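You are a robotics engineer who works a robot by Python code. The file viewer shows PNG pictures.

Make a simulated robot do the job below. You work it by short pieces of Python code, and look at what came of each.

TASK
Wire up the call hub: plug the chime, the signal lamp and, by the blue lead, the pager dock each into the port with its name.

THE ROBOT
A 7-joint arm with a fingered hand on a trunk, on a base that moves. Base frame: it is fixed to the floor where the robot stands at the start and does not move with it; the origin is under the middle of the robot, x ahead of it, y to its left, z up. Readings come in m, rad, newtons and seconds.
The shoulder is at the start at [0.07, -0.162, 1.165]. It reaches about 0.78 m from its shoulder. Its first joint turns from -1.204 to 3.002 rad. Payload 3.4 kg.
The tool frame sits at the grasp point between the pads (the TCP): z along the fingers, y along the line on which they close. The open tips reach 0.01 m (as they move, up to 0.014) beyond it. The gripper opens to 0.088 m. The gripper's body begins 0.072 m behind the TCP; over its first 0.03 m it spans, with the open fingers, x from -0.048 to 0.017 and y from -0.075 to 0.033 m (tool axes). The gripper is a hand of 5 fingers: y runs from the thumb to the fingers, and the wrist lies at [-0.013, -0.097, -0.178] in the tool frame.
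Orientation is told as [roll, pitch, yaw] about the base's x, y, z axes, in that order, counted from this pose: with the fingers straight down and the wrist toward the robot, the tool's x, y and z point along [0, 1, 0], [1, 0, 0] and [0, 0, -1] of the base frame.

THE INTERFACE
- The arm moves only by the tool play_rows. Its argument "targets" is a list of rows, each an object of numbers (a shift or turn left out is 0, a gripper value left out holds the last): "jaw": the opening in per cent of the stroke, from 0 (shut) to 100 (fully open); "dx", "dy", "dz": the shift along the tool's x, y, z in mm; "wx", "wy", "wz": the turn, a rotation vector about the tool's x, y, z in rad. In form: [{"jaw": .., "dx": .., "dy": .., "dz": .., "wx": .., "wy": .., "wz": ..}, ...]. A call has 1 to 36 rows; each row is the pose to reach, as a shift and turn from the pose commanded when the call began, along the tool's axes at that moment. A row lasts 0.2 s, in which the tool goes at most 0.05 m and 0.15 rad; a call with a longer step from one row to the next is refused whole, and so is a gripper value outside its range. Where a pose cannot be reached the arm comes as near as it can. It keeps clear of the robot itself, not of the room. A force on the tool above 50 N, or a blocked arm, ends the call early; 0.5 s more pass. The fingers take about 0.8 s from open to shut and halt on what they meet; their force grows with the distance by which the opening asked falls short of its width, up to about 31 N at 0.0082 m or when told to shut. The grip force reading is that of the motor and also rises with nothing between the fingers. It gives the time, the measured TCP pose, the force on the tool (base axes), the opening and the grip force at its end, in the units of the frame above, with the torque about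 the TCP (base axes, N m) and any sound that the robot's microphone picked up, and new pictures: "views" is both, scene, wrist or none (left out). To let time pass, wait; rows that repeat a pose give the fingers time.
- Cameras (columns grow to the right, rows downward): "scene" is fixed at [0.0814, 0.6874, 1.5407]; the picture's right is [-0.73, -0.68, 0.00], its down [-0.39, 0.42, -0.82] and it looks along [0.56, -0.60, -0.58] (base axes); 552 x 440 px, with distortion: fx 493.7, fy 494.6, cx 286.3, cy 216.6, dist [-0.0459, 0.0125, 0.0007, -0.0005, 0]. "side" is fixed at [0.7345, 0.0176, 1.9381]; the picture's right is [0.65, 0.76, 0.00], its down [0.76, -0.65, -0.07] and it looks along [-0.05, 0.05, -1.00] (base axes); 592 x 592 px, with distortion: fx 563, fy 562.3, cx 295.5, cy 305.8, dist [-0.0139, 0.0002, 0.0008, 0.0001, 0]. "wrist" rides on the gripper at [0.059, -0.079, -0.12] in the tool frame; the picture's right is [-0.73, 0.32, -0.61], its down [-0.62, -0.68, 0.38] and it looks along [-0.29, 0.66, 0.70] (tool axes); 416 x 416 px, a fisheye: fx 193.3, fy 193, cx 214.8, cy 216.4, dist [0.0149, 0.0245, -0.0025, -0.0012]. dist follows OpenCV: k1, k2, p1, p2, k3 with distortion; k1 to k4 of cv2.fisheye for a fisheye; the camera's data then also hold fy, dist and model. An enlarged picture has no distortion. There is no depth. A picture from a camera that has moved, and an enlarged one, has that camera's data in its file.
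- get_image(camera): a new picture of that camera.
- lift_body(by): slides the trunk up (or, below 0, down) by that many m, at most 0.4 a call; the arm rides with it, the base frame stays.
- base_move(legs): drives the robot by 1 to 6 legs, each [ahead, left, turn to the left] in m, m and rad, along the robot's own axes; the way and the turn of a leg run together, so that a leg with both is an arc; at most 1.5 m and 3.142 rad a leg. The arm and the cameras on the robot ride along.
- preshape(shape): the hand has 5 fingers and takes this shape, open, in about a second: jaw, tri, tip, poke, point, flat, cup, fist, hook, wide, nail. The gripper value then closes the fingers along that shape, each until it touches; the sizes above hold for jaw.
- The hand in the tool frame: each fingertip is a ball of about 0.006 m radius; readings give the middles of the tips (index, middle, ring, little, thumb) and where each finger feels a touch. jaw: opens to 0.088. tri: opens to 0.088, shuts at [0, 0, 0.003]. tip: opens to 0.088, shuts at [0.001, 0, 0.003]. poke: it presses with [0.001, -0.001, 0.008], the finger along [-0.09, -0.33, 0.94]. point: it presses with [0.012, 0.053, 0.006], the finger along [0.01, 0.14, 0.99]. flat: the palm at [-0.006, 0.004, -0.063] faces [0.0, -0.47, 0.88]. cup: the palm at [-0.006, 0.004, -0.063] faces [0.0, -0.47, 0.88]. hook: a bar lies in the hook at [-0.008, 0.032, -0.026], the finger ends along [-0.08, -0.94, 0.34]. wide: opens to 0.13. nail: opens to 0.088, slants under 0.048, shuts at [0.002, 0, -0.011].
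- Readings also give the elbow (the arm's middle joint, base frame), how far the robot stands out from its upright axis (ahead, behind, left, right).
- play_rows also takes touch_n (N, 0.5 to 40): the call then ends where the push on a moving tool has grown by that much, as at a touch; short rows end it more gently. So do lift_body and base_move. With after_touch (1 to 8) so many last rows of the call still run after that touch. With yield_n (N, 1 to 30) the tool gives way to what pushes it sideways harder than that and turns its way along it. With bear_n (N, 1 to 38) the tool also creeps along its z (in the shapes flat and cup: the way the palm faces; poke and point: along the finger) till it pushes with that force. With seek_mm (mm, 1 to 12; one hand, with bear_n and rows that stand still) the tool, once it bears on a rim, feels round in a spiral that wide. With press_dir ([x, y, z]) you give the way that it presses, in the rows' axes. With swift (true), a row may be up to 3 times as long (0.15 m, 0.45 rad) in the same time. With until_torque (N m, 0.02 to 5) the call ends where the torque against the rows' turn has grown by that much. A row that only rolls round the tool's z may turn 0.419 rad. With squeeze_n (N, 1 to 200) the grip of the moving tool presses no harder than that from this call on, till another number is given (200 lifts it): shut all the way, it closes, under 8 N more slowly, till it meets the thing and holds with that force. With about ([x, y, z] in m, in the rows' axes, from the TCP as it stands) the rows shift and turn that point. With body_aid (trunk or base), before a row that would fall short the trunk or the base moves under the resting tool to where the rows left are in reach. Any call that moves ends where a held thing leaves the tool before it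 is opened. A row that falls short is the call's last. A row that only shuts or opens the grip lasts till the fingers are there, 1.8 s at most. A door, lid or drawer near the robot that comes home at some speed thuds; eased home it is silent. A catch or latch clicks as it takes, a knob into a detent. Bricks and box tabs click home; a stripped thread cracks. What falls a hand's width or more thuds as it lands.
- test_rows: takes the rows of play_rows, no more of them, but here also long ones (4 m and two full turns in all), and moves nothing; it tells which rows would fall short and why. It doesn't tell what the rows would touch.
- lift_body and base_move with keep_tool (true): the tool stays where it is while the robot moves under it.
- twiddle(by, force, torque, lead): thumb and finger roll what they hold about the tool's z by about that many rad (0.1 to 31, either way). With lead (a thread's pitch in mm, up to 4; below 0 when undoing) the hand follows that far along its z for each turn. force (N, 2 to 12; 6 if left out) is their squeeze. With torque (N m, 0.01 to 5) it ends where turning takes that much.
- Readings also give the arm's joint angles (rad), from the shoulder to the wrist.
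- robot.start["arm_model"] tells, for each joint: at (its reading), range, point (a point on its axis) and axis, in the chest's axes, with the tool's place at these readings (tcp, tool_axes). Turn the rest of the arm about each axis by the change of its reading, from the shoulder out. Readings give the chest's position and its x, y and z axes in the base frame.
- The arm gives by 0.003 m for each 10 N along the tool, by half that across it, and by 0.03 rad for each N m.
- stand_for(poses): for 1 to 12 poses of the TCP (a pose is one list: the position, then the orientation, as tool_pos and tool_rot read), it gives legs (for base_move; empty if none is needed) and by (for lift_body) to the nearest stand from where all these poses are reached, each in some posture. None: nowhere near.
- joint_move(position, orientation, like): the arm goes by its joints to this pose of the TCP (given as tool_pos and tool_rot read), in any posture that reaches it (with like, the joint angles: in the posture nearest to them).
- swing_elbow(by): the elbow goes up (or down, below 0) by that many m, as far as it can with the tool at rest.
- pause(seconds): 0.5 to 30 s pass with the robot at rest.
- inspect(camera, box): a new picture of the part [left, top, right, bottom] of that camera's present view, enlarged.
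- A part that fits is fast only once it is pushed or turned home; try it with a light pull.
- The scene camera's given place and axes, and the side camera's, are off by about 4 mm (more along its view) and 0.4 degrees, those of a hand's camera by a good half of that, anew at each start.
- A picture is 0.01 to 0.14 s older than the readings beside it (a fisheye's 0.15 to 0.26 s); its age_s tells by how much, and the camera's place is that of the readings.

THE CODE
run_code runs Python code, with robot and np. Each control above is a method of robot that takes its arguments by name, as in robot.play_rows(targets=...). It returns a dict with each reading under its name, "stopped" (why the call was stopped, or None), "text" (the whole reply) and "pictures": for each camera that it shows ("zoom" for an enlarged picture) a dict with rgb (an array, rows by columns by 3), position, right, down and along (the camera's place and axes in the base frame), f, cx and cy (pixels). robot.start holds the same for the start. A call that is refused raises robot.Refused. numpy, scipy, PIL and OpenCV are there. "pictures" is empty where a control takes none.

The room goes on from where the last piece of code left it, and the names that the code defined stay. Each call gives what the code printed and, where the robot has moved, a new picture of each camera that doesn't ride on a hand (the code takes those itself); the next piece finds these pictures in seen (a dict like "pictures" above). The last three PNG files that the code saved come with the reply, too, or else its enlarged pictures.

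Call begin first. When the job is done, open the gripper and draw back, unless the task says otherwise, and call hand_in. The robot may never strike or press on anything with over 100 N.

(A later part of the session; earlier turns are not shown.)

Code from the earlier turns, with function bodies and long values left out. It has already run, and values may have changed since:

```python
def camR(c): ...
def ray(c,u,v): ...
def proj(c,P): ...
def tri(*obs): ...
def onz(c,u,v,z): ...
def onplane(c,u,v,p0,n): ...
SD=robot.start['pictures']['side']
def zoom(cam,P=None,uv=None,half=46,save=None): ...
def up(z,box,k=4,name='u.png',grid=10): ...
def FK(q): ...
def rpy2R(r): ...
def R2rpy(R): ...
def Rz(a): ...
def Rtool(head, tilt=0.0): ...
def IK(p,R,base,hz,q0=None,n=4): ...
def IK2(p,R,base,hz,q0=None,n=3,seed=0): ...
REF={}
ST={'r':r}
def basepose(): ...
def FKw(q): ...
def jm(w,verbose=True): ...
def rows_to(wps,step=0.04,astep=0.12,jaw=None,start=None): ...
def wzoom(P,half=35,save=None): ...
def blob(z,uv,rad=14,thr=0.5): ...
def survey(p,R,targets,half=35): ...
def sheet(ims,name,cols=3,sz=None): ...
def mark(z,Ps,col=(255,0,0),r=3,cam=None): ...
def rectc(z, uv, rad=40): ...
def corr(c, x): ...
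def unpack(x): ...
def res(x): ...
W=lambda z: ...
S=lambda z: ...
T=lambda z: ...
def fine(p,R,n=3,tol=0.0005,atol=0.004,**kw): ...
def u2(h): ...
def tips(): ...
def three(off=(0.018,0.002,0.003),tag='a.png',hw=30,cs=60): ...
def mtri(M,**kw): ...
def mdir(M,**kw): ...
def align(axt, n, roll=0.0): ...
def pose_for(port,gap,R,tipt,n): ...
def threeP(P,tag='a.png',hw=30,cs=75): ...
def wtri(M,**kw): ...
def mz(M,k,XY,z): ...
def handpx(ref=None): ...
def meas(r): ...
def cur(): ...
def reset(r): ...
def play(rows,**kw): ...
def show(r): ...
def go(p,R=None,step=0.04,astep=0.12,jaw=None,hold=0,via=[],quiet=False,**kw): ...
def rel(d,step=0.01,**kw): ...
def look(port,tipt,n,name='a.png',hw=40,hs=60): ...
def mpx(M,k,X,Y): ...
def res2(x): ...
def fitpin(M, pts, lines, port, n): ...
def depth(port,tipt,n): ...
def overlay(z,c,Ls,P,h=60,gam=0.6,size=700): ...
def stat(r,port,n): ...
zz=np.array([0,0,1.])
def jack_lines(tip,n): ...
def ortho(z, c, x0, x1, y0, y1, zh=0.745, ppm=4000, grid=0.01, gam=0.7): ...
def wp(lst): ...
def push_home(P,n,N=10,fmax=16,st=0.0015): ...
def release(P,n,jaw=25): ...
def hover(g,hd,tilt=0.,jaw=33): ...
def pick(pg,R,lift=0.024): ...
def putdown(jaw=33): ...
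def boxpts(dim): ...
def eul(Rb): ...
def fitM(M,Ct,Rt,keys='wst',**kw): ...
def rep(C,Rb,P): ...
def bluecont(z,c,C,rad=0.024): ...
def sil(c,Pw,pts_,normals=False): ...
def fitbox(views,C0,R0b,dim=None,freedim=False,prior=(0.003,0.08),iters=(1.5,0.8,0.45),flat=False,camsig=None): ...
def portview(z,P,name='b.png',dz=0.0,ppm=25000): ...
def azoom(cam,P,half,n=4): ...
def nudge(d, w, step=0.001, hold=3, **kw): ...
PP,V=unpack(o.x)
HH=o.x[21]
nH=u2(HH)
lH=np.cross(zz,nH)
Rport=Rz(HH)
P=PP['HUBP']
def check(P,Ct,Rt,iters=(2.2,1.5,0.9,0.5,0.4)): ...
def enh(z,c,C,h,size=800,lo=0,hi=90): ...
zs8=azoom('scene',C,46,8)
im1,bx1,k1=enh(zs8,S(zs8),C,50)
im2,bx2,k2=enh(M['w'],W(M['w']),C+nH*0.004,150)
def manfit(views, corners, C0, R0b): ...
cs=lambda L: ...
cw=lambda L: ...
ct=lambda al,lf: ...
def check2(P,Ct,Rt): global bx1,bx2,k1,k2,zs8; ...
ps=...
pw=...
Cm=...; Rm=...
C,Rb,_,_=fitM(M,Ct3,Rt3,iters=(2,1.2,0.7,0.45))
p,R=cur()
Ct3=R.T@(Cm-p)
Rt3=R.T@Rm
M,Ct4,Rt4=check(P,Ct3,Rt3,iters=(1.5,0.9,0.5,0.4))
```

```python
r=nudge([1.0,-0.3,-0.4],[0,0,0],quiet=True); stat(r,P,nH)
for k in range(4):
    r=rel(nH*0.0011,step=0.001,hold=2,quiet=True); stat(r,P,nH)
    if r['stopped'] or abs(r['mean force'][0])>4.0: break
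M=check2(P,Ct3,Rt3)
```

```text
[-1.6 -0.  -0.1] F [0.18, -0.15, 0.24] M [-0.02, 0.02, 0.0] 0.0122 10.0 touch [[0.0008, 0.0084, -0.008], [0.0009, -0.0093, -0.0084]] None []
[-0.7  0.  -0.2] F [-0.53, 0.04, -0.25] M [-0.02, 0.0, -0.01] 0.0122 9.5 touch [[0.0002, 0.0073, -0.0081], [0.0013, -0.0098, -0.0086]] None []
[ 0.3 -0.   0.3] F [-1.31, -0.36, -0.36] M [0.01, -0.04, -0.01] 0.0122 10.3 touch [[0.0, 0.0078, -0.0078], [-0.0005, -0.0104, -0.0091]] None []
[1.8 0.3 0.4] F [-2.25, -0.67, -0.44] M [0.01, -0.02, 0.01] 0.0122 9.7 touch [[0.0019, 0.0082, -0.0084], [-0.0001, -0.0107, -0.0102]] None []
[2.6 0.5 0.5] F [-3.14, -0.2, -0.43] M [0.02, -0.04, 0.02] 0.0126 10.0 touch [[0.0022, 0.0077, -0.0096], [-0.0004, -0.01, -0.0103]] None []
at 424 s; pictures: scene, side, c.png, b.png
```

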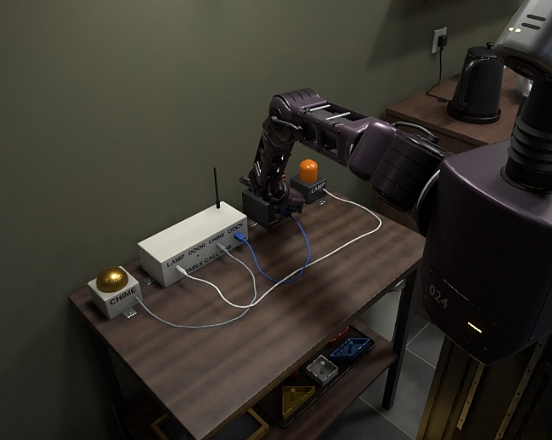

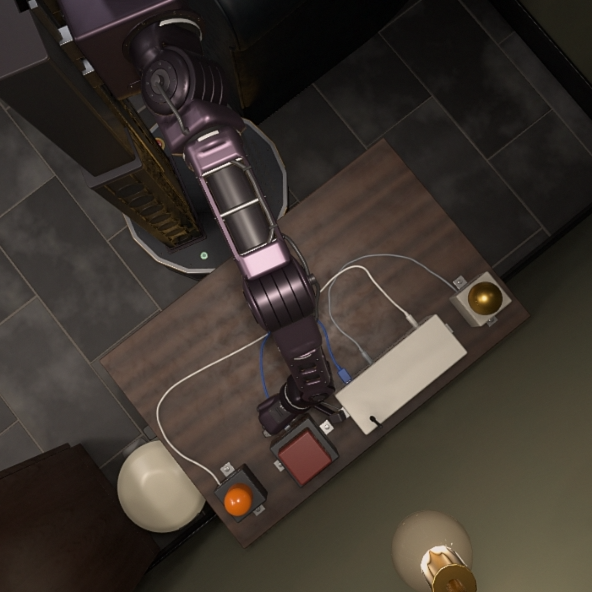

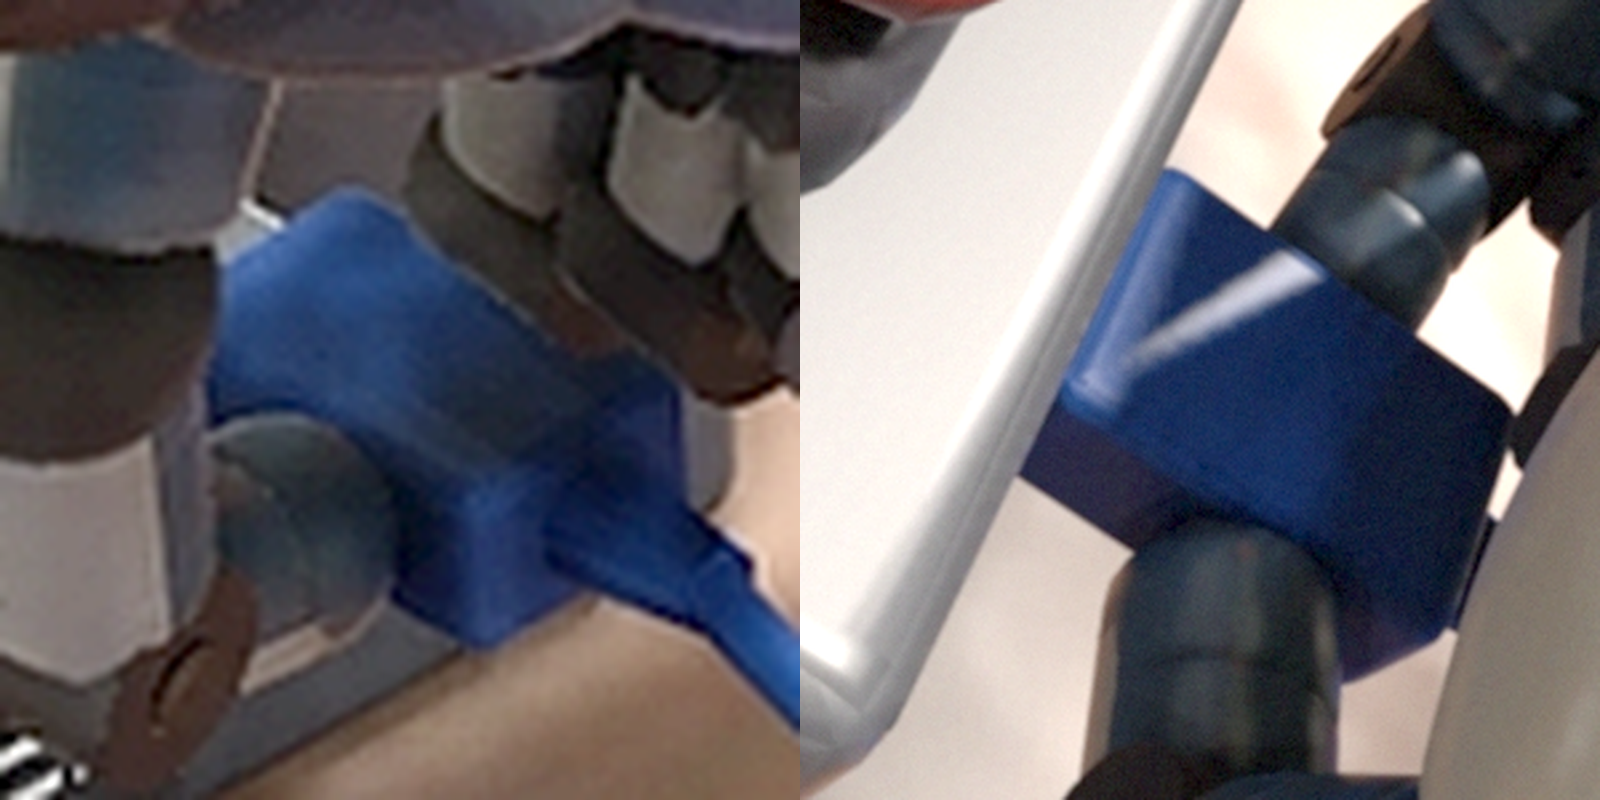

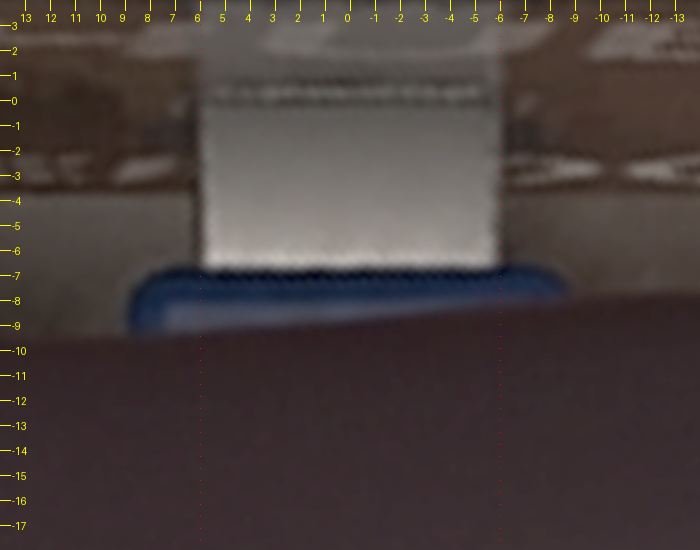

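```python
r=play([{'jaw':0}]*2,squeeze_n=14); stat(r,P,nH)
ok=push_home(P,nH,N=10,fmax=16); print(ok)
if ok:
    r=rel(nH*0.0012,step=0.001,hold=2,quiet=True); stat(r,P,nH)
M=check2(P,Ct3,Rt3)
```

```text
[2.6 0.5 0.5] F [-3.27, -0.48, -0.31] M [-0.01, -0.02, -0.02] 0.0121 13.3 touch [[0.0016, 0.0076, -0.0088], [0.0002, -0.0103, -0.0084]] None []
[3.9 0.4 0.5] F [-5.25, 0.42, -0.16] M [-0.02, -0.07, 0.02] 0.0116 14.4 touch [[0.0008, 0.0079, -0.0087], [0.0007, -0.0102, -0.0091]] None []
[4.8 0.4 0.5] F [-5.14, 0.35, 0.02] M [0.02, -0.05, 0.0] 0.0117 14.5 touch [[0.0011, 0.0074, -0.0081], [0.0002, -0.0098, -0.009]] None []
[5.8 0.1 0.4] F [-6.22, 0.25, 0.06] M [0.02, -0.06, 0.02] 0.0118 14.3 touch [[0.0008, 0.0074, -0.0086], [0.0006, -0.0098, -0.0099]] None []
[6.9 0.2 0.5] F [-9.09, 1.18, -0.79] M [-0.01, -0.11, 0.02] 0.0118 14.1 touch [[0.0003, 0.0083, -0.0092], [0.0001, -0.0104, -0.0106]] None []
[8.1 0.1 0.2] F [-10.47, 0.73, -0.33] M [-0.02, -0.12, 0.03] 0.0118 14.2 touch [[0.0023, 0.0078, -0.0094], [-0.0002, -0.01, -0.0117]] None []
[ 9.5 -0.2  0.4] F [-10.68, 1.7, 0.13] M [0.0, -0.1, 0.0] 0.0117 14.3 touch [[0.0023, 0.0078, -0.0096], [0.0003, -0.0096, -0.0105]] None []
[10.8 -0.3  0.3] F [-9.9, 0.67, 0.25] M [0.0, -0.13, 0.03] 0.0117 13.5 touch [[0.002, 0.0083, -0.0094], [0.001, -0.0094, -0.011]] None ['heard: snap']
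[12.  -0.3  0.1] F [-11.91, 1.24, 0.51] M [-0.01, -0.16, 0.02] 0.0124 13.9 touch [[0.0016, 0.0076, -0.0103], [0.0005, -0.0099, -0.0094]] None []
True
[12.8 -0.5  0.1] F [-15.34, 4.21, 0.98] M [-0.02, -0.19, 0.04] 0.0124 14.5 touch [[0.0025, 0.008, -0.0096], [0.0003, -0.0101, -0.01]] None []
at 433 s; pictures: scene, side, c.png, b.png
```

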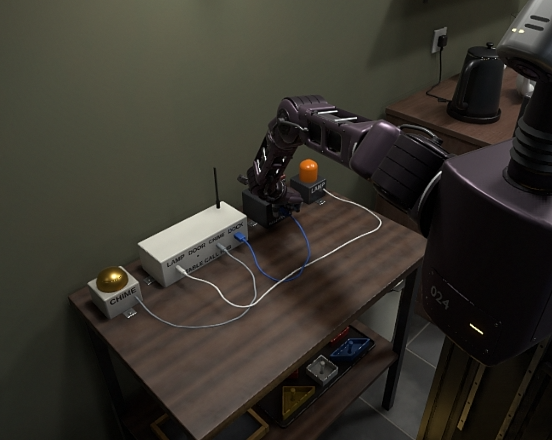

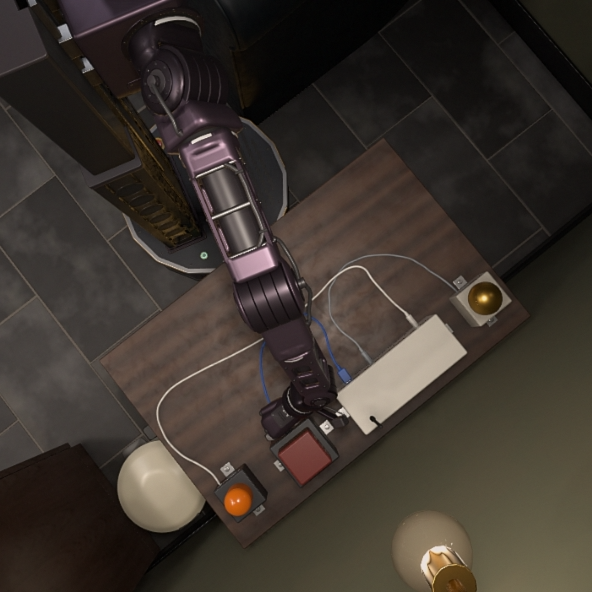

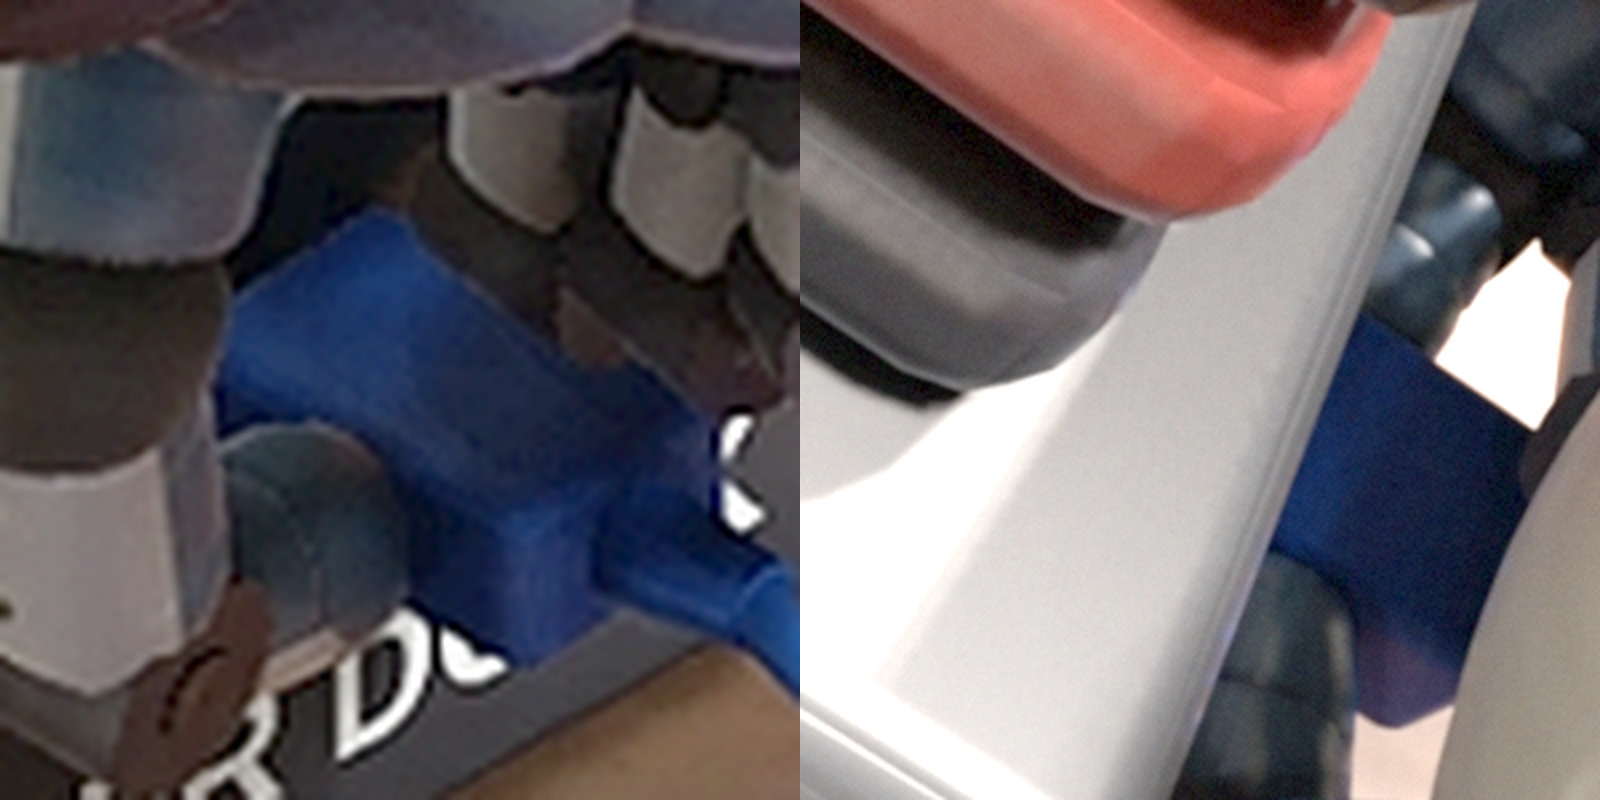

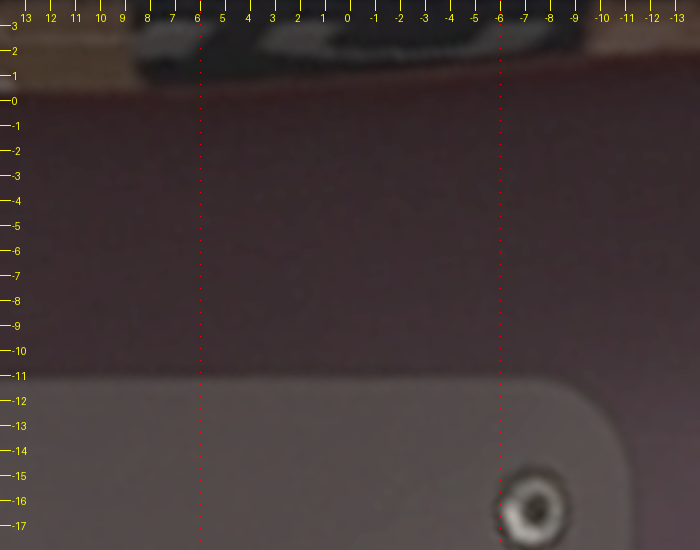

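```python
def release2(P,n,jaw=29):
    for k in range(10):
        r=rel(-n*0.0012,step=0.001,hold=2,quiet=True); stat(r,P,n)
        if r['stopped'] or np.dot(r['mean force'],n)>-3.0: break
    r=play([{'jaw':jaw}]*3); stat(r,P,n)
    r=rel(-n*0.010+zz*0.004,step=0.004,quiet=True); stat(r,P,n)
    r=rel(-n*0.03+zz*0.04,step=0.012,quiet=True); stat(r,P,n)
release2(P,nH)
r=go((0.73,-0.02,0.85),Rtool(0.0,0.1),step=0.02,astep=0.08,hold=1); print(r['joint angles'],r['elbow'])
zB=azoom('side',PP['HUBP'],49,3); zA=azoom('side',PP['DOCK'],49,3)
sheet([portview(zA,PP['DOCK'],None),portview(zB,PP['HUBP'],None)],'b.png',cols=2)
zw=wzoom(PP['HUBP']-nH*0.01,half=30,save='a.png')
```

```text
[11.4 -0.6 -0. ] F [-11.8, 2.29, 1.67] M [0.02, -0.12, 0.06] 0.0124 14.1 touch [[0.002, 0.0077, -0.0111], [0.0023, -0.011, -0.0108]] None []
[10.3 -0.8 -0.1] F [-9.98, 2.68, 0.3] M [0.04, -0.14, 0.02] 0.0123 13.6 touch [[0.0016, 0.0078, -0.0108], [0.0013, -0.0108, -0.0109]] None []
[ 9.3 -0.8 -0.1] F [-8.01, 2.6, -1.57] M [0.0, -0.07, 0.06] 0.0121 14.1 touch [[0.0024, 0.0076, -0.0101], [0.0031, -0.0109, -0.0103]] None []
[ 8.6 -0.5 -0.1] F [-5.67, 0.66, 0.11] M [0.02, -0.06, 0.06] 0.0124 13.7 touch [[0.0025, 0.0079, -0.0097], [0.0031, -0.0103, -0.0103]] None []
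[ 8.  -0.4 -0. ] F [-3.04, 0.2, -2.01] M [-0.02, -0.04, 0.06] 0.0124 14.5 touch [[0.0022, 0.0083, -0.0093], [0.0031, -0.0096, -0.0091]] None []
[ 7.4 -0.2 -0.2] F [-2.04, 1.17, -0.7] M [0.01, -0.04, 0.03] 0.0125 13.6 touch [[0.0019, 0.0071, -0.0094], [0.0042, -0.0106, -0.0102]] None []
[ 7.4 -0.2 -0.2] F [-0.43, 0.38, 0.02] M [0.0, 0.02, 0.0] 0.0263 0.1 touch [] None []
[-2.3 -0.3  3.3] F [0.1, -0.6, 0.4] M [0.03, -0.02, 0.01] 0.0263 0.1 touch [] None []
[-31.3   0.4  44. ] F [-0.4, 0.1, -0.5] M [-0.05, 0.0, -0.01] 0.0263 0.1 touch [] None []
t 444.4 stop: None est [ 0.7308 -0.0188  0.8497] pos [0.7314, -0.0178, 0.8495] rot [0.099, -0.004, -1.579] F [0.1, 0.5, -0.4] M [-0.04, 0.04, -0.03] open 0.0263 grip 0.0 touch None
[1.878, 0.824, 2.204, 1.936, -1.164, -0.04, -0.141] [0.6539, 0.2418, 1.2305]
at 444 s; pictures: scene, side, b.png, a.png
```

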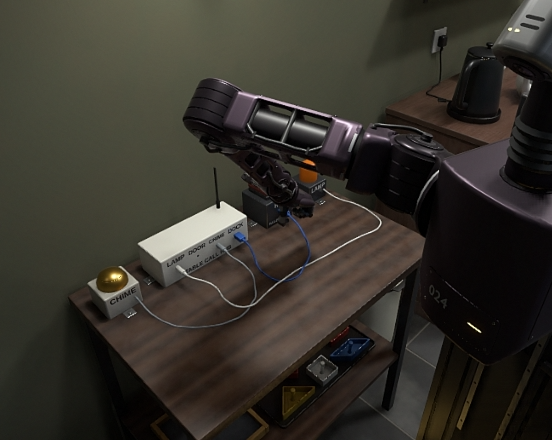

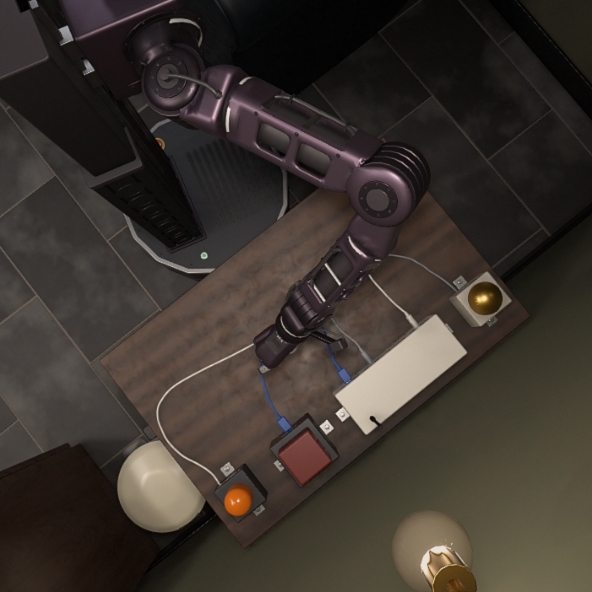

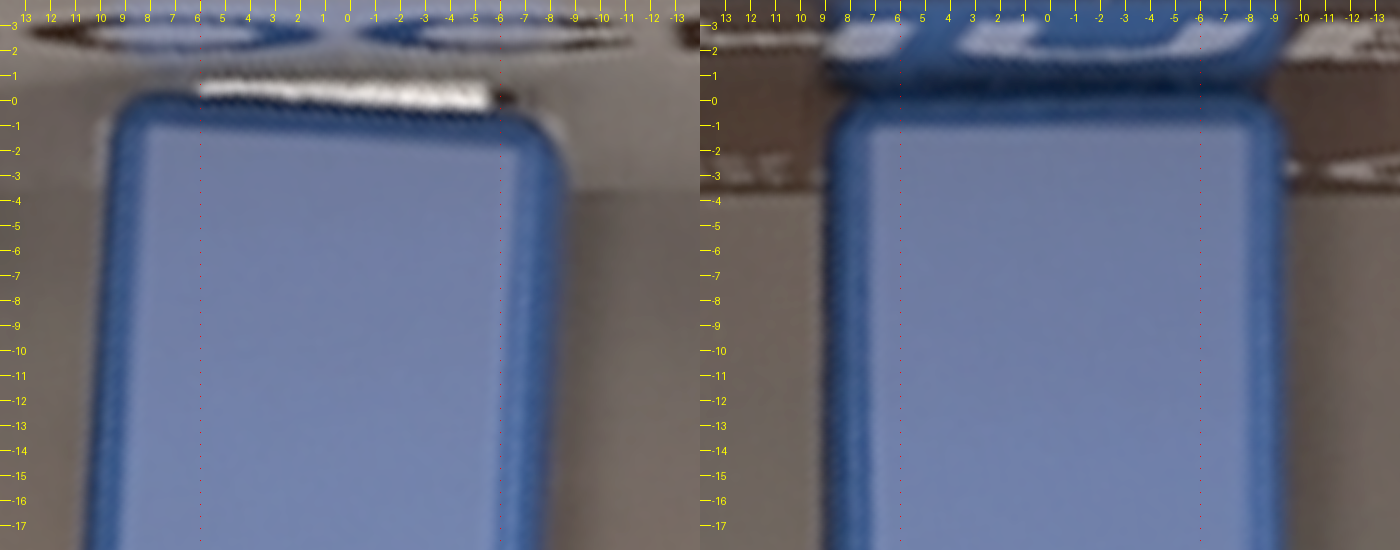

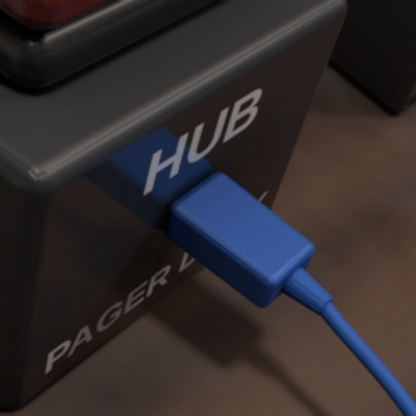

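```python
P=PP['DOCK']; Rg=Rtool(HH-0.02,0.1)
g=P-nH*0.0175+lH*0.0011; pg=g-Rg@np.array([0.0018,-0.001,-0.0098])
t=robot.test_rows(targets=rows_to([(pg-nH*0.012+zz*0.04,Rg),(pg,Rg),(pg+nH*0.006,Rg)],step=0.02)); print(t['text'])
r=go(pg-nH*0.010+zz*0.035,Rg,step=0.02,jaw=29,squeeze_n=200,hold=1); print(r['joint angles'])
r=go(pg-nH*0.004,Rg,step=0.004,touch_n=3)
if not r['stopped']: r=go(pg,Rg,step=0.002,hold=2)
M=three(off=(0.004,-0.001,-0.0098),hw=45,cs=100)
```

```text
every row is in reach
fingertips at the last pose, as now bent (base frame): [[0.849, 0.032, 0.781], [0.838, 0.055, 0.809], [0.824, 0.058, 0.814], [0.814, 0.06, 0.819], [0.851, 0.071, 0.782]]
t 446.4 stop: None est [0.8331 0.0527 0.8049] pos [0.833, 0.053, 0.8047] rot [0.102, -0.003, -1.624] F [1.0, 0.6, 0.3] M [0.03, 0.02, -0.01] open 0.0262 grip 0.2 touch None
[1.759, 0.946, 2.545, 1.333, -0.424, 0.515, -0.852]
t 449.2 stop: None est [0.8385 0.0526 0.7702] pos [0.8378, 0.0532, 0.7702] rot [0.102, -0.003, -1.624] F [0.3, -0.8, -0.2] M [0.02, 0.02, 0.04] open 0.0262 grip 0.0 touch None
t 450.3 stop: None est [0.8435 0.0513 0.7704] pos [0.8441, 0.0503, 0.7708] rot [0.102, -0.003, -1.624] F [-0.16, -0.1, -0.25] M [-0.02, -0.02, -0.04] open 0.0262 grip 0.1 touch None
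at 450 s; pictures: scene, side, a.png
```

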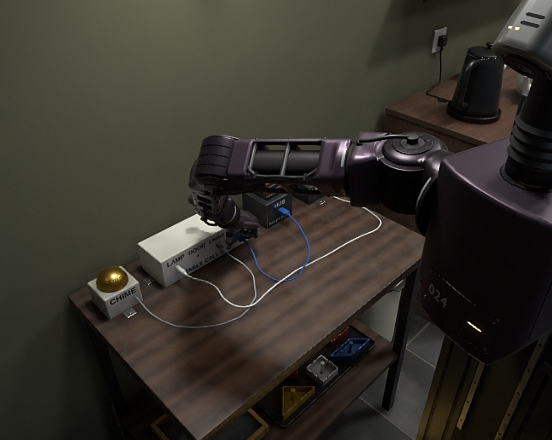

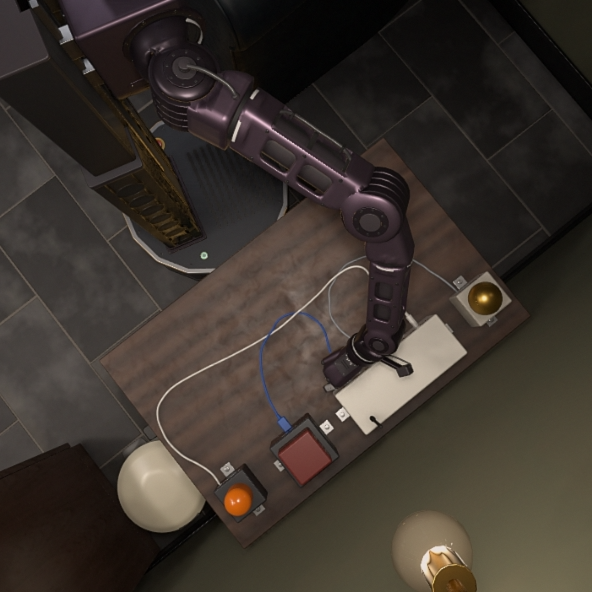

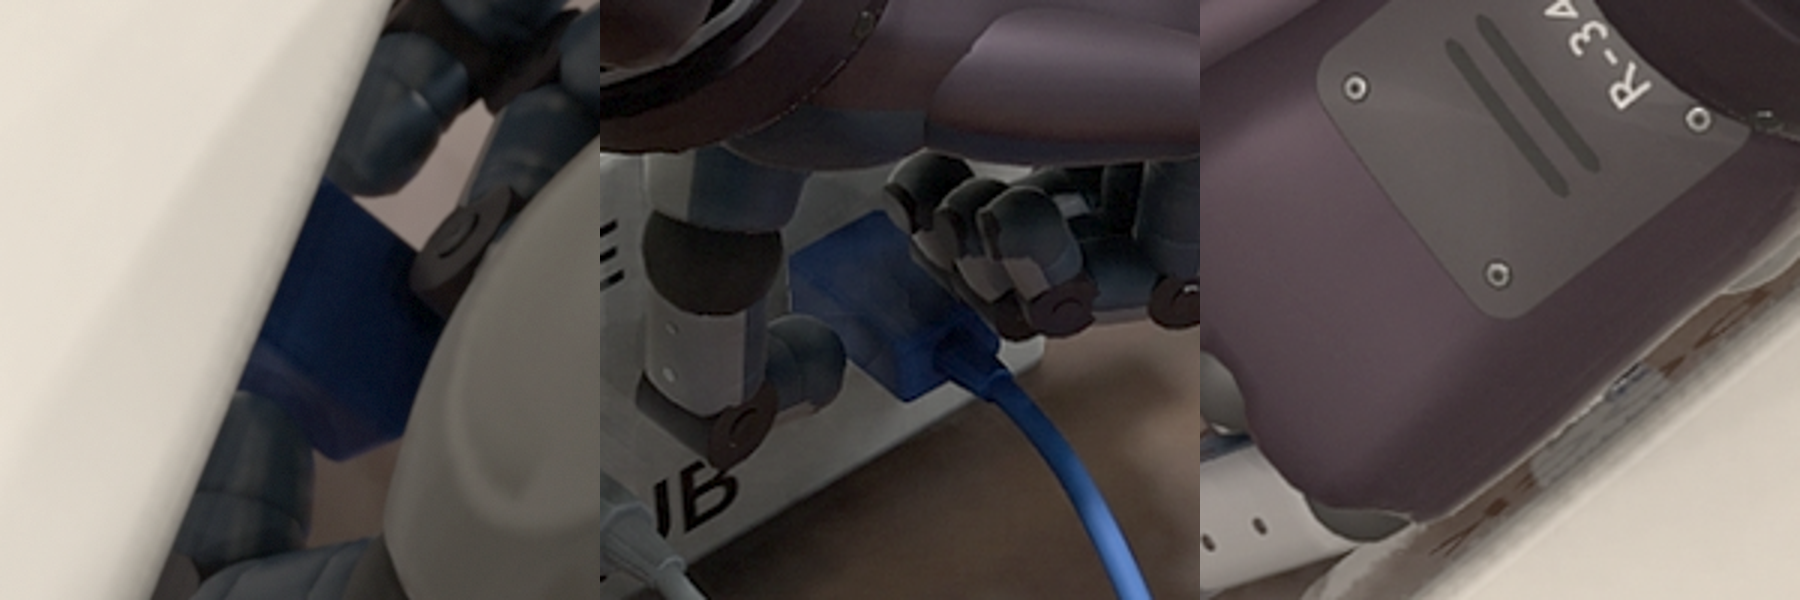

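```python
tipt=np.array([0.0275,-0.0015,-0.007])
r=play([{'jaw':0}]*5,squeeze_n=7); stat(r,P,nH)
r=play([{'jaw':0}]*3,squeeze_n=14); stat(r,P,nH)
r=rel(nH*0.0012-lH*0.0008,step=0.001,hold=2,quiet=True); stat(r,P,nH)
for k in range(8):
    if r['stopped'] or -np.dot(r['mean force'],nH)>13.5: break
    r=rel(nH*0.0012,step=0.001,hold=2,quiet=True); stat(r,P,nH)
print('release')
release2(P,nH)
r=go((0.72,0.0,0.88),Rtool(0.0,0.1),step=0.02,astep=0.08,hold=1); print(r['joint angles'],r['elbow'])
zB=azoom('side',PP['HUBP'],49,3); zA=azoom('side',PP['DOCK'],49,3)
sheet([portview(zA,PP['DOCK'],None),portview(zB,PP['HUBP'],None)],'b.png',cols=2)
zs=zoom('scene',P=P+[0,0.02,0],half=46,save='a.png')
```

```text
[8.7 0.5 0. ] F [-0.38, -0.09, 0.31] M [-0.02, -0.03, 0.0] 0.0135 7.3 touch [[0.0007, 0.0083, -0.0083], [0.0001, -0.01, -0.0099]] None []
[8.7 0.5 0. ] F [-0.49, -0.47, 0.35] M [0.04, 0.01, 0.01] 0.0136 13.5 touch [[0.0003, 0.0082, -0.0069], [0.0001, -0.0099, -0.0089]] None []
[10.  -0.6  0.4] F [-2.64, 1.64, 0.13] M [0.01, -0.02, 0.03] 0.0131 13.6 touch [[0.0, 0.0081, -0.0077], [-0.0001, -0.0109, -0.0089]] None []
[10.9 -0.9  0.8] F [-3.7, 0.76, -0.55] M [-0.03, -0.04, 0.01] 0.0131 13.5 touch [[-0.0006, 0.0081, -0.0076], [0.0, -0.0097, -0.009]] None []
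[11.9 -1.   0.8] F [-5.36, 1.0, 0.01] M [-0.01, -0.05, 0.02] 0.013 14.0 touch [[0.0003, 0.0079, -0.0073], [-0.0019, -0.01, -0.0088]] None []
[12.6 -0.9  0.9] F [-7.31, -0.1, 0.06] M [0.03, -0.06, -0.01] 0.013 14.1 touch [[-0.0002, 0.0086, -0.0074], [-0.0013, -0.0094, -0.0089]] None []
[13.2 -1.1  1.1] F [-8.54, 0.72, -0.46] M [-0.01, -0.05, 0.03] 0.013 14.8 touch [[-0.0003, 0.0072, -0.0077], [-0.0009, -0.0104, -0.0086]] None []
[14.2 -1.3  1.3] F [-10.28, 0.95, 0.16] M [0.0, -0.08, 0.03] 0.0124 13.6 touch [[0.0, 0.0077, -0.0069], [-0.001, -0.0096, -0.0075]] None []
[15.1 -1.4  1.4] F [-10.59, 0.69, 1.29] M [-0.01, -0.08, 0.02] 0.0124 14.1 touch [[-0.0006, 0.0074, -0.0069], [-0.0015, -0.0101, -0.0083]] None []
[16.1 -1.6  1. ] F [-10.48, 0.83, 2.23] M [-0.05, -0.11, 0.01] 0.0125 14.4 touch [[0.0002, 0.0066, -0.0069], [0.0008, -0.0107, -0.0091]] None []
[17.  -1.9  1.1] F [-11.52, 0.19, 0.09] M [-0.06, -0.1, 0.06] 0.0124 13.9 touch [[0.0001, 0.0067, -0.0068], [0.0016, -0.0105, -0.0091]] None []
release
[15.9 -2.   1.1] F [-8.35, 0.08, 1.27] M [-0.06, -0.06, 0.08] 0.0125 14.3 touch [[-0.0002, 0.0073, -0.0065], [0.0031, -0.0113, -0.0081]] None []
[14.9 -2.1  1.2] F [-5.28, 0.27, -0.36] M [-0.03, -0.08, 0.11] 0.0122 14.0 touch [[0.0003, 0.007, -0.0064], [0.0036, -0.0113, -0.0099]] None []
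[14.2 -2.2  1.2] F [-4.56, 0.44, 0.21] M [-0.03, -0.04, 0.05] 0.0121 13.7 touch [[0.0007, 0.007, -0.0072], [0.0025, -0.0112, -0.0089]] None []
[13.4 -2.1  0.9] F [-0.17, -1.36, 0.08] M [-0.02, -0.07, 0.07] 0.0118 13.5 touch [[-0.0005, 0.0072, -0.0076], [0.0032, -0.0111, -0.0103]] None []
[13.4 -2.1  0.9] F [-0.03, -0.74, 0.56] M [0.03, -0.01, 0.02] 0.0265 0.1 touch [] None []
[ 3.7 -2.1  4.5] F [0.2, -0.2, 0.4] M [0.0, -0.02, -0.01] 0.0261 0.1 touch [] None []
[-26.6  -2.   44.4] F [0.4, 0.2, -0.4] M [-0.01, 0.02, 0.02] 0.0261 0.0 touch [] None []
t 471.5 stop: None est [0.7234 0.0006 0.8779] pos [0.7234, 0.0006, 0.8779] rot [0.104, 0.005, -1.574] F [-0.2, 0.7, -0.5] M [0.0, -0.01, -0.01] open 0.0261 grip 0.0 touch None
[2.028, 0.757, 2.128, 2.035, 0.463, -0.009, -1.803] [0.6435, 0.2486, 1.266]
at 471 s; pictures: scene, side, b.png, a.png
```

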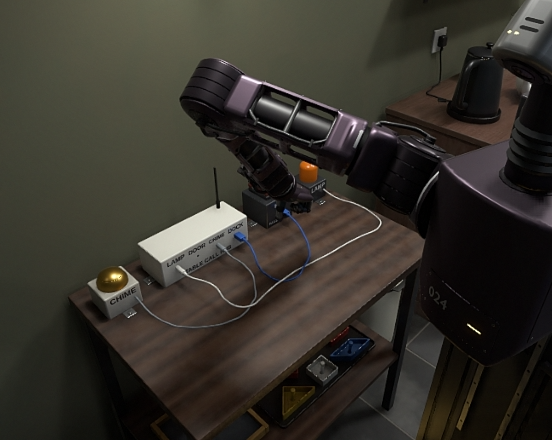

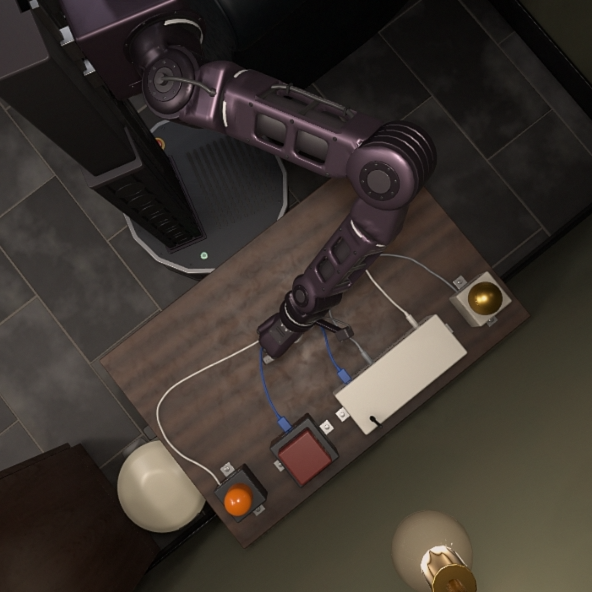

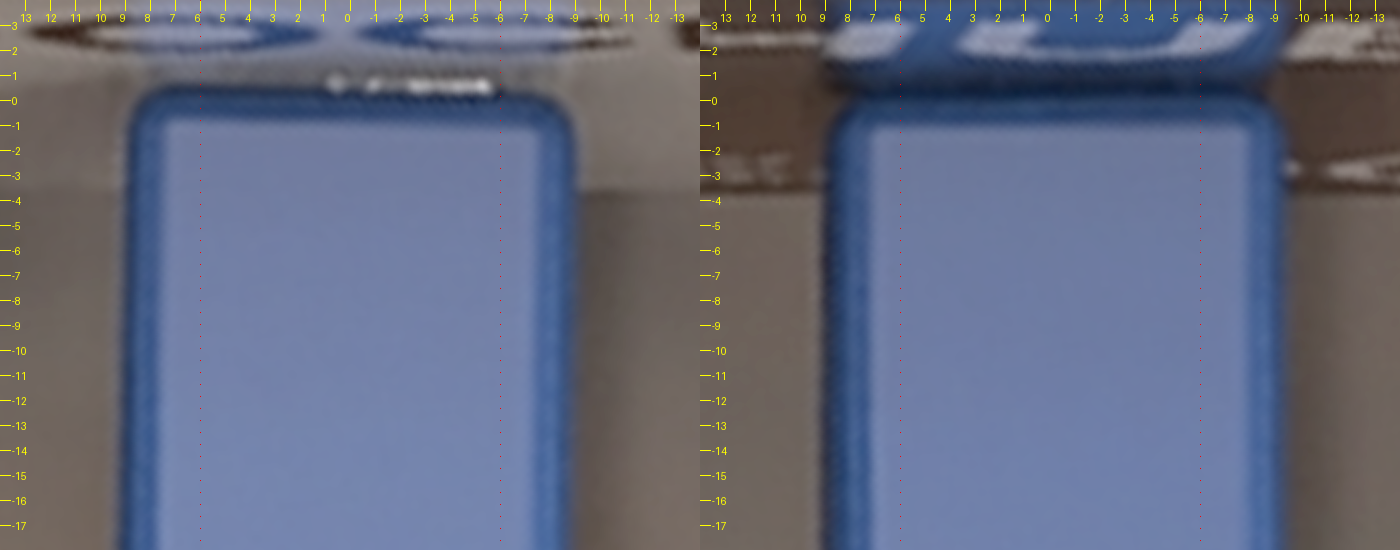

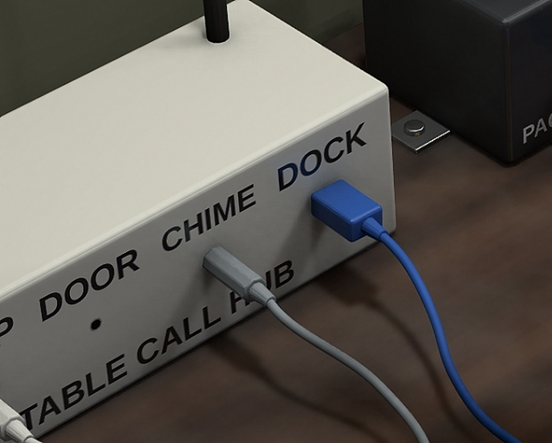

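```python
r=go((0.68,0.10,0.97),Rtool(0.0,0.1),step=0.03,jaw=100,squeeze_n=200)
r=go((0.68,0.36,1.02),Rtool(0.0,0.2),step=0.03,hold=1); print(r['joint angles'],r['elbow'],r['opening'])
r=robot.pause(seconds=3); ST['r']=r
ims=[]
for k in ['LAMP','CHIME','DOCK','HUBP']:
    z=azoom('side',PP[k],49,2); ims.append(portview(z,PP[k],None).resize((450,354)))
sheet(ims,'a.png',cols=4)
sd=robot.get_image(camera='side')['pictures']['side']
sheet([ortho(SD,T(SD),0.47,0.98,-0.38,0.46,ppm=1000,grid=0.05),ortho(sd,T(sd),0.47,0.98,-0.38,0.46,ppm=1000,grid=0.05)],'b.png',cols=2)
sheet([REF['s_dock']['rgb'],zoom('scene',uv=(275,205),half=46)['rgb'],REF['t_dock']['rgb'],zoom('side',uv=(305,450),half=49)['rgb']],'c.png',cols=4,sz=450)
```

```text
t 473.0 stop: None est [0.6769 0.0988 0.9727] pos [0.6769, 0.0988, 0.9727] rot [0.096, -0.002, -1.569] F [0.1, -0.7, -0.3] M [-0.01, 0.0, 0.0] open 0.0781 grip 0.0 touch None
t 475.7 stop: None est [0.6809 0.3617 1.0191] pos [0.6815, 0.3629, 1.0184] rot [0.198, 0.002, -1.571] F [1.0, -1.0, -0.4] M [-0.02, -0.01, -0.02] open 0.0781 grip 0.1 touch None
[2.175, -0.098, 2.428, 1.686, 0.056, 1.026, -0.775] [0.4339, 0.3896, 1.3454] 0.0781
at 487 s; pictures: scene, side, a.png, b.png, c.png
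```

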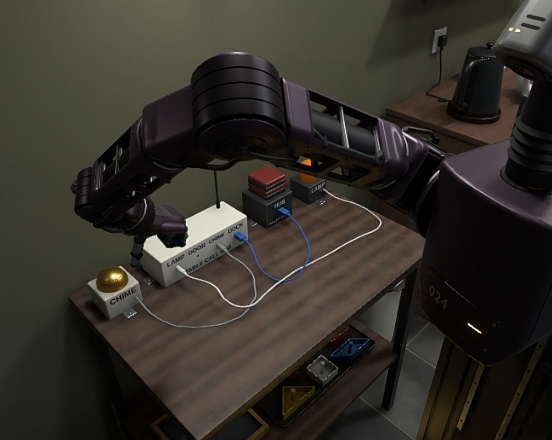

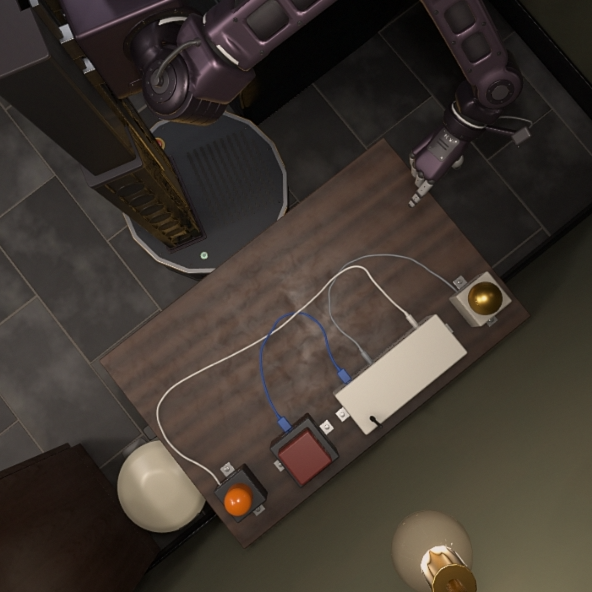

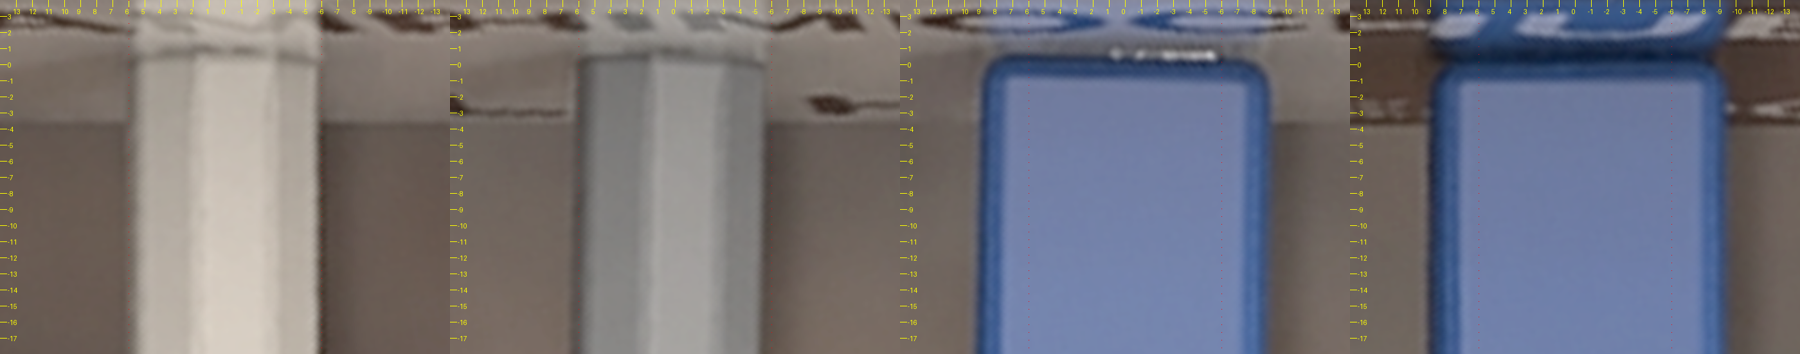

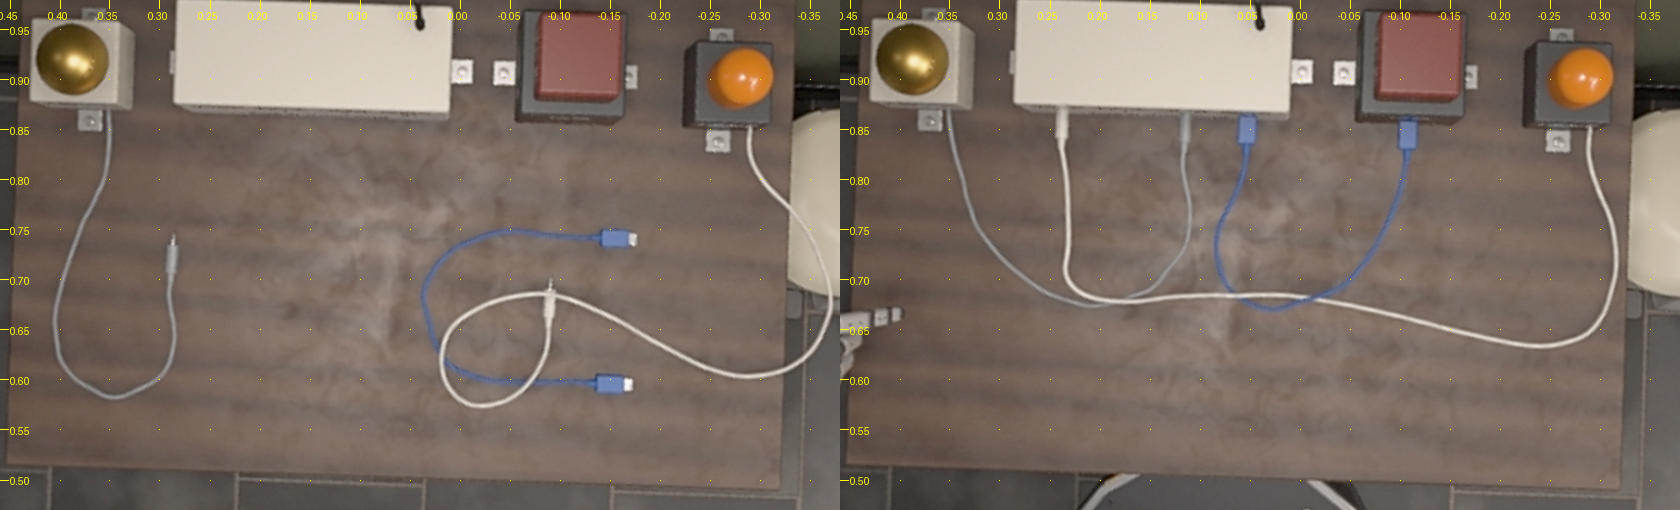

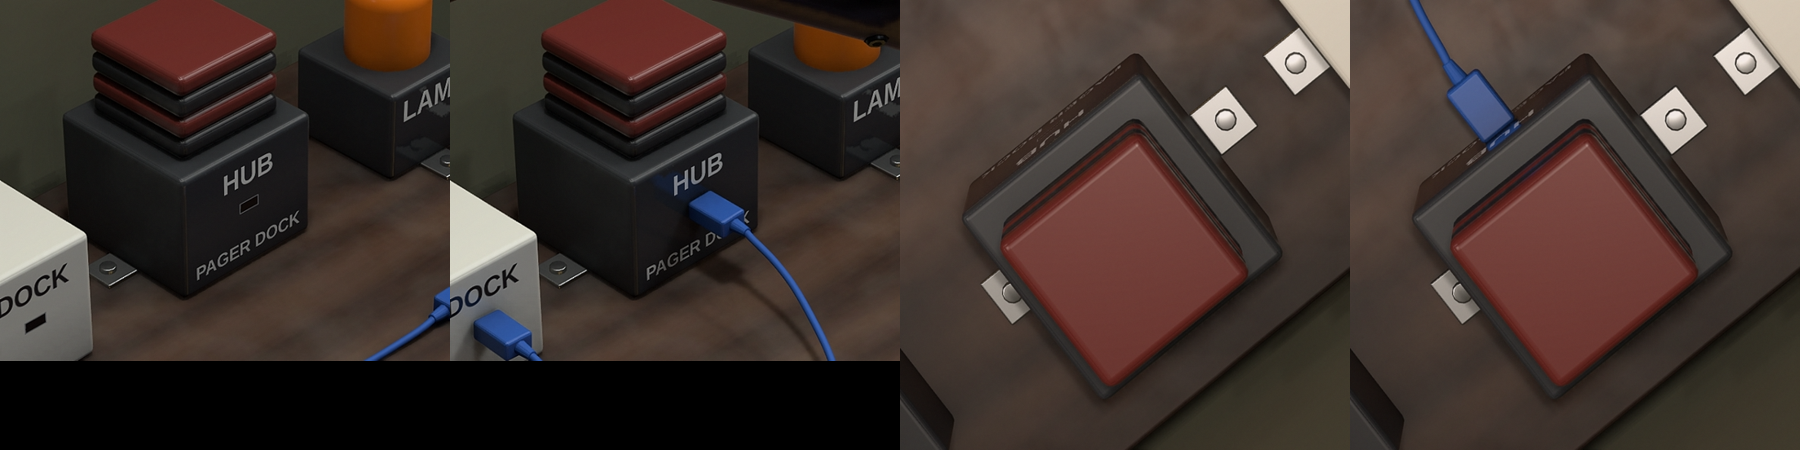

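Request:
hand_in()

```text
Handed in.
```

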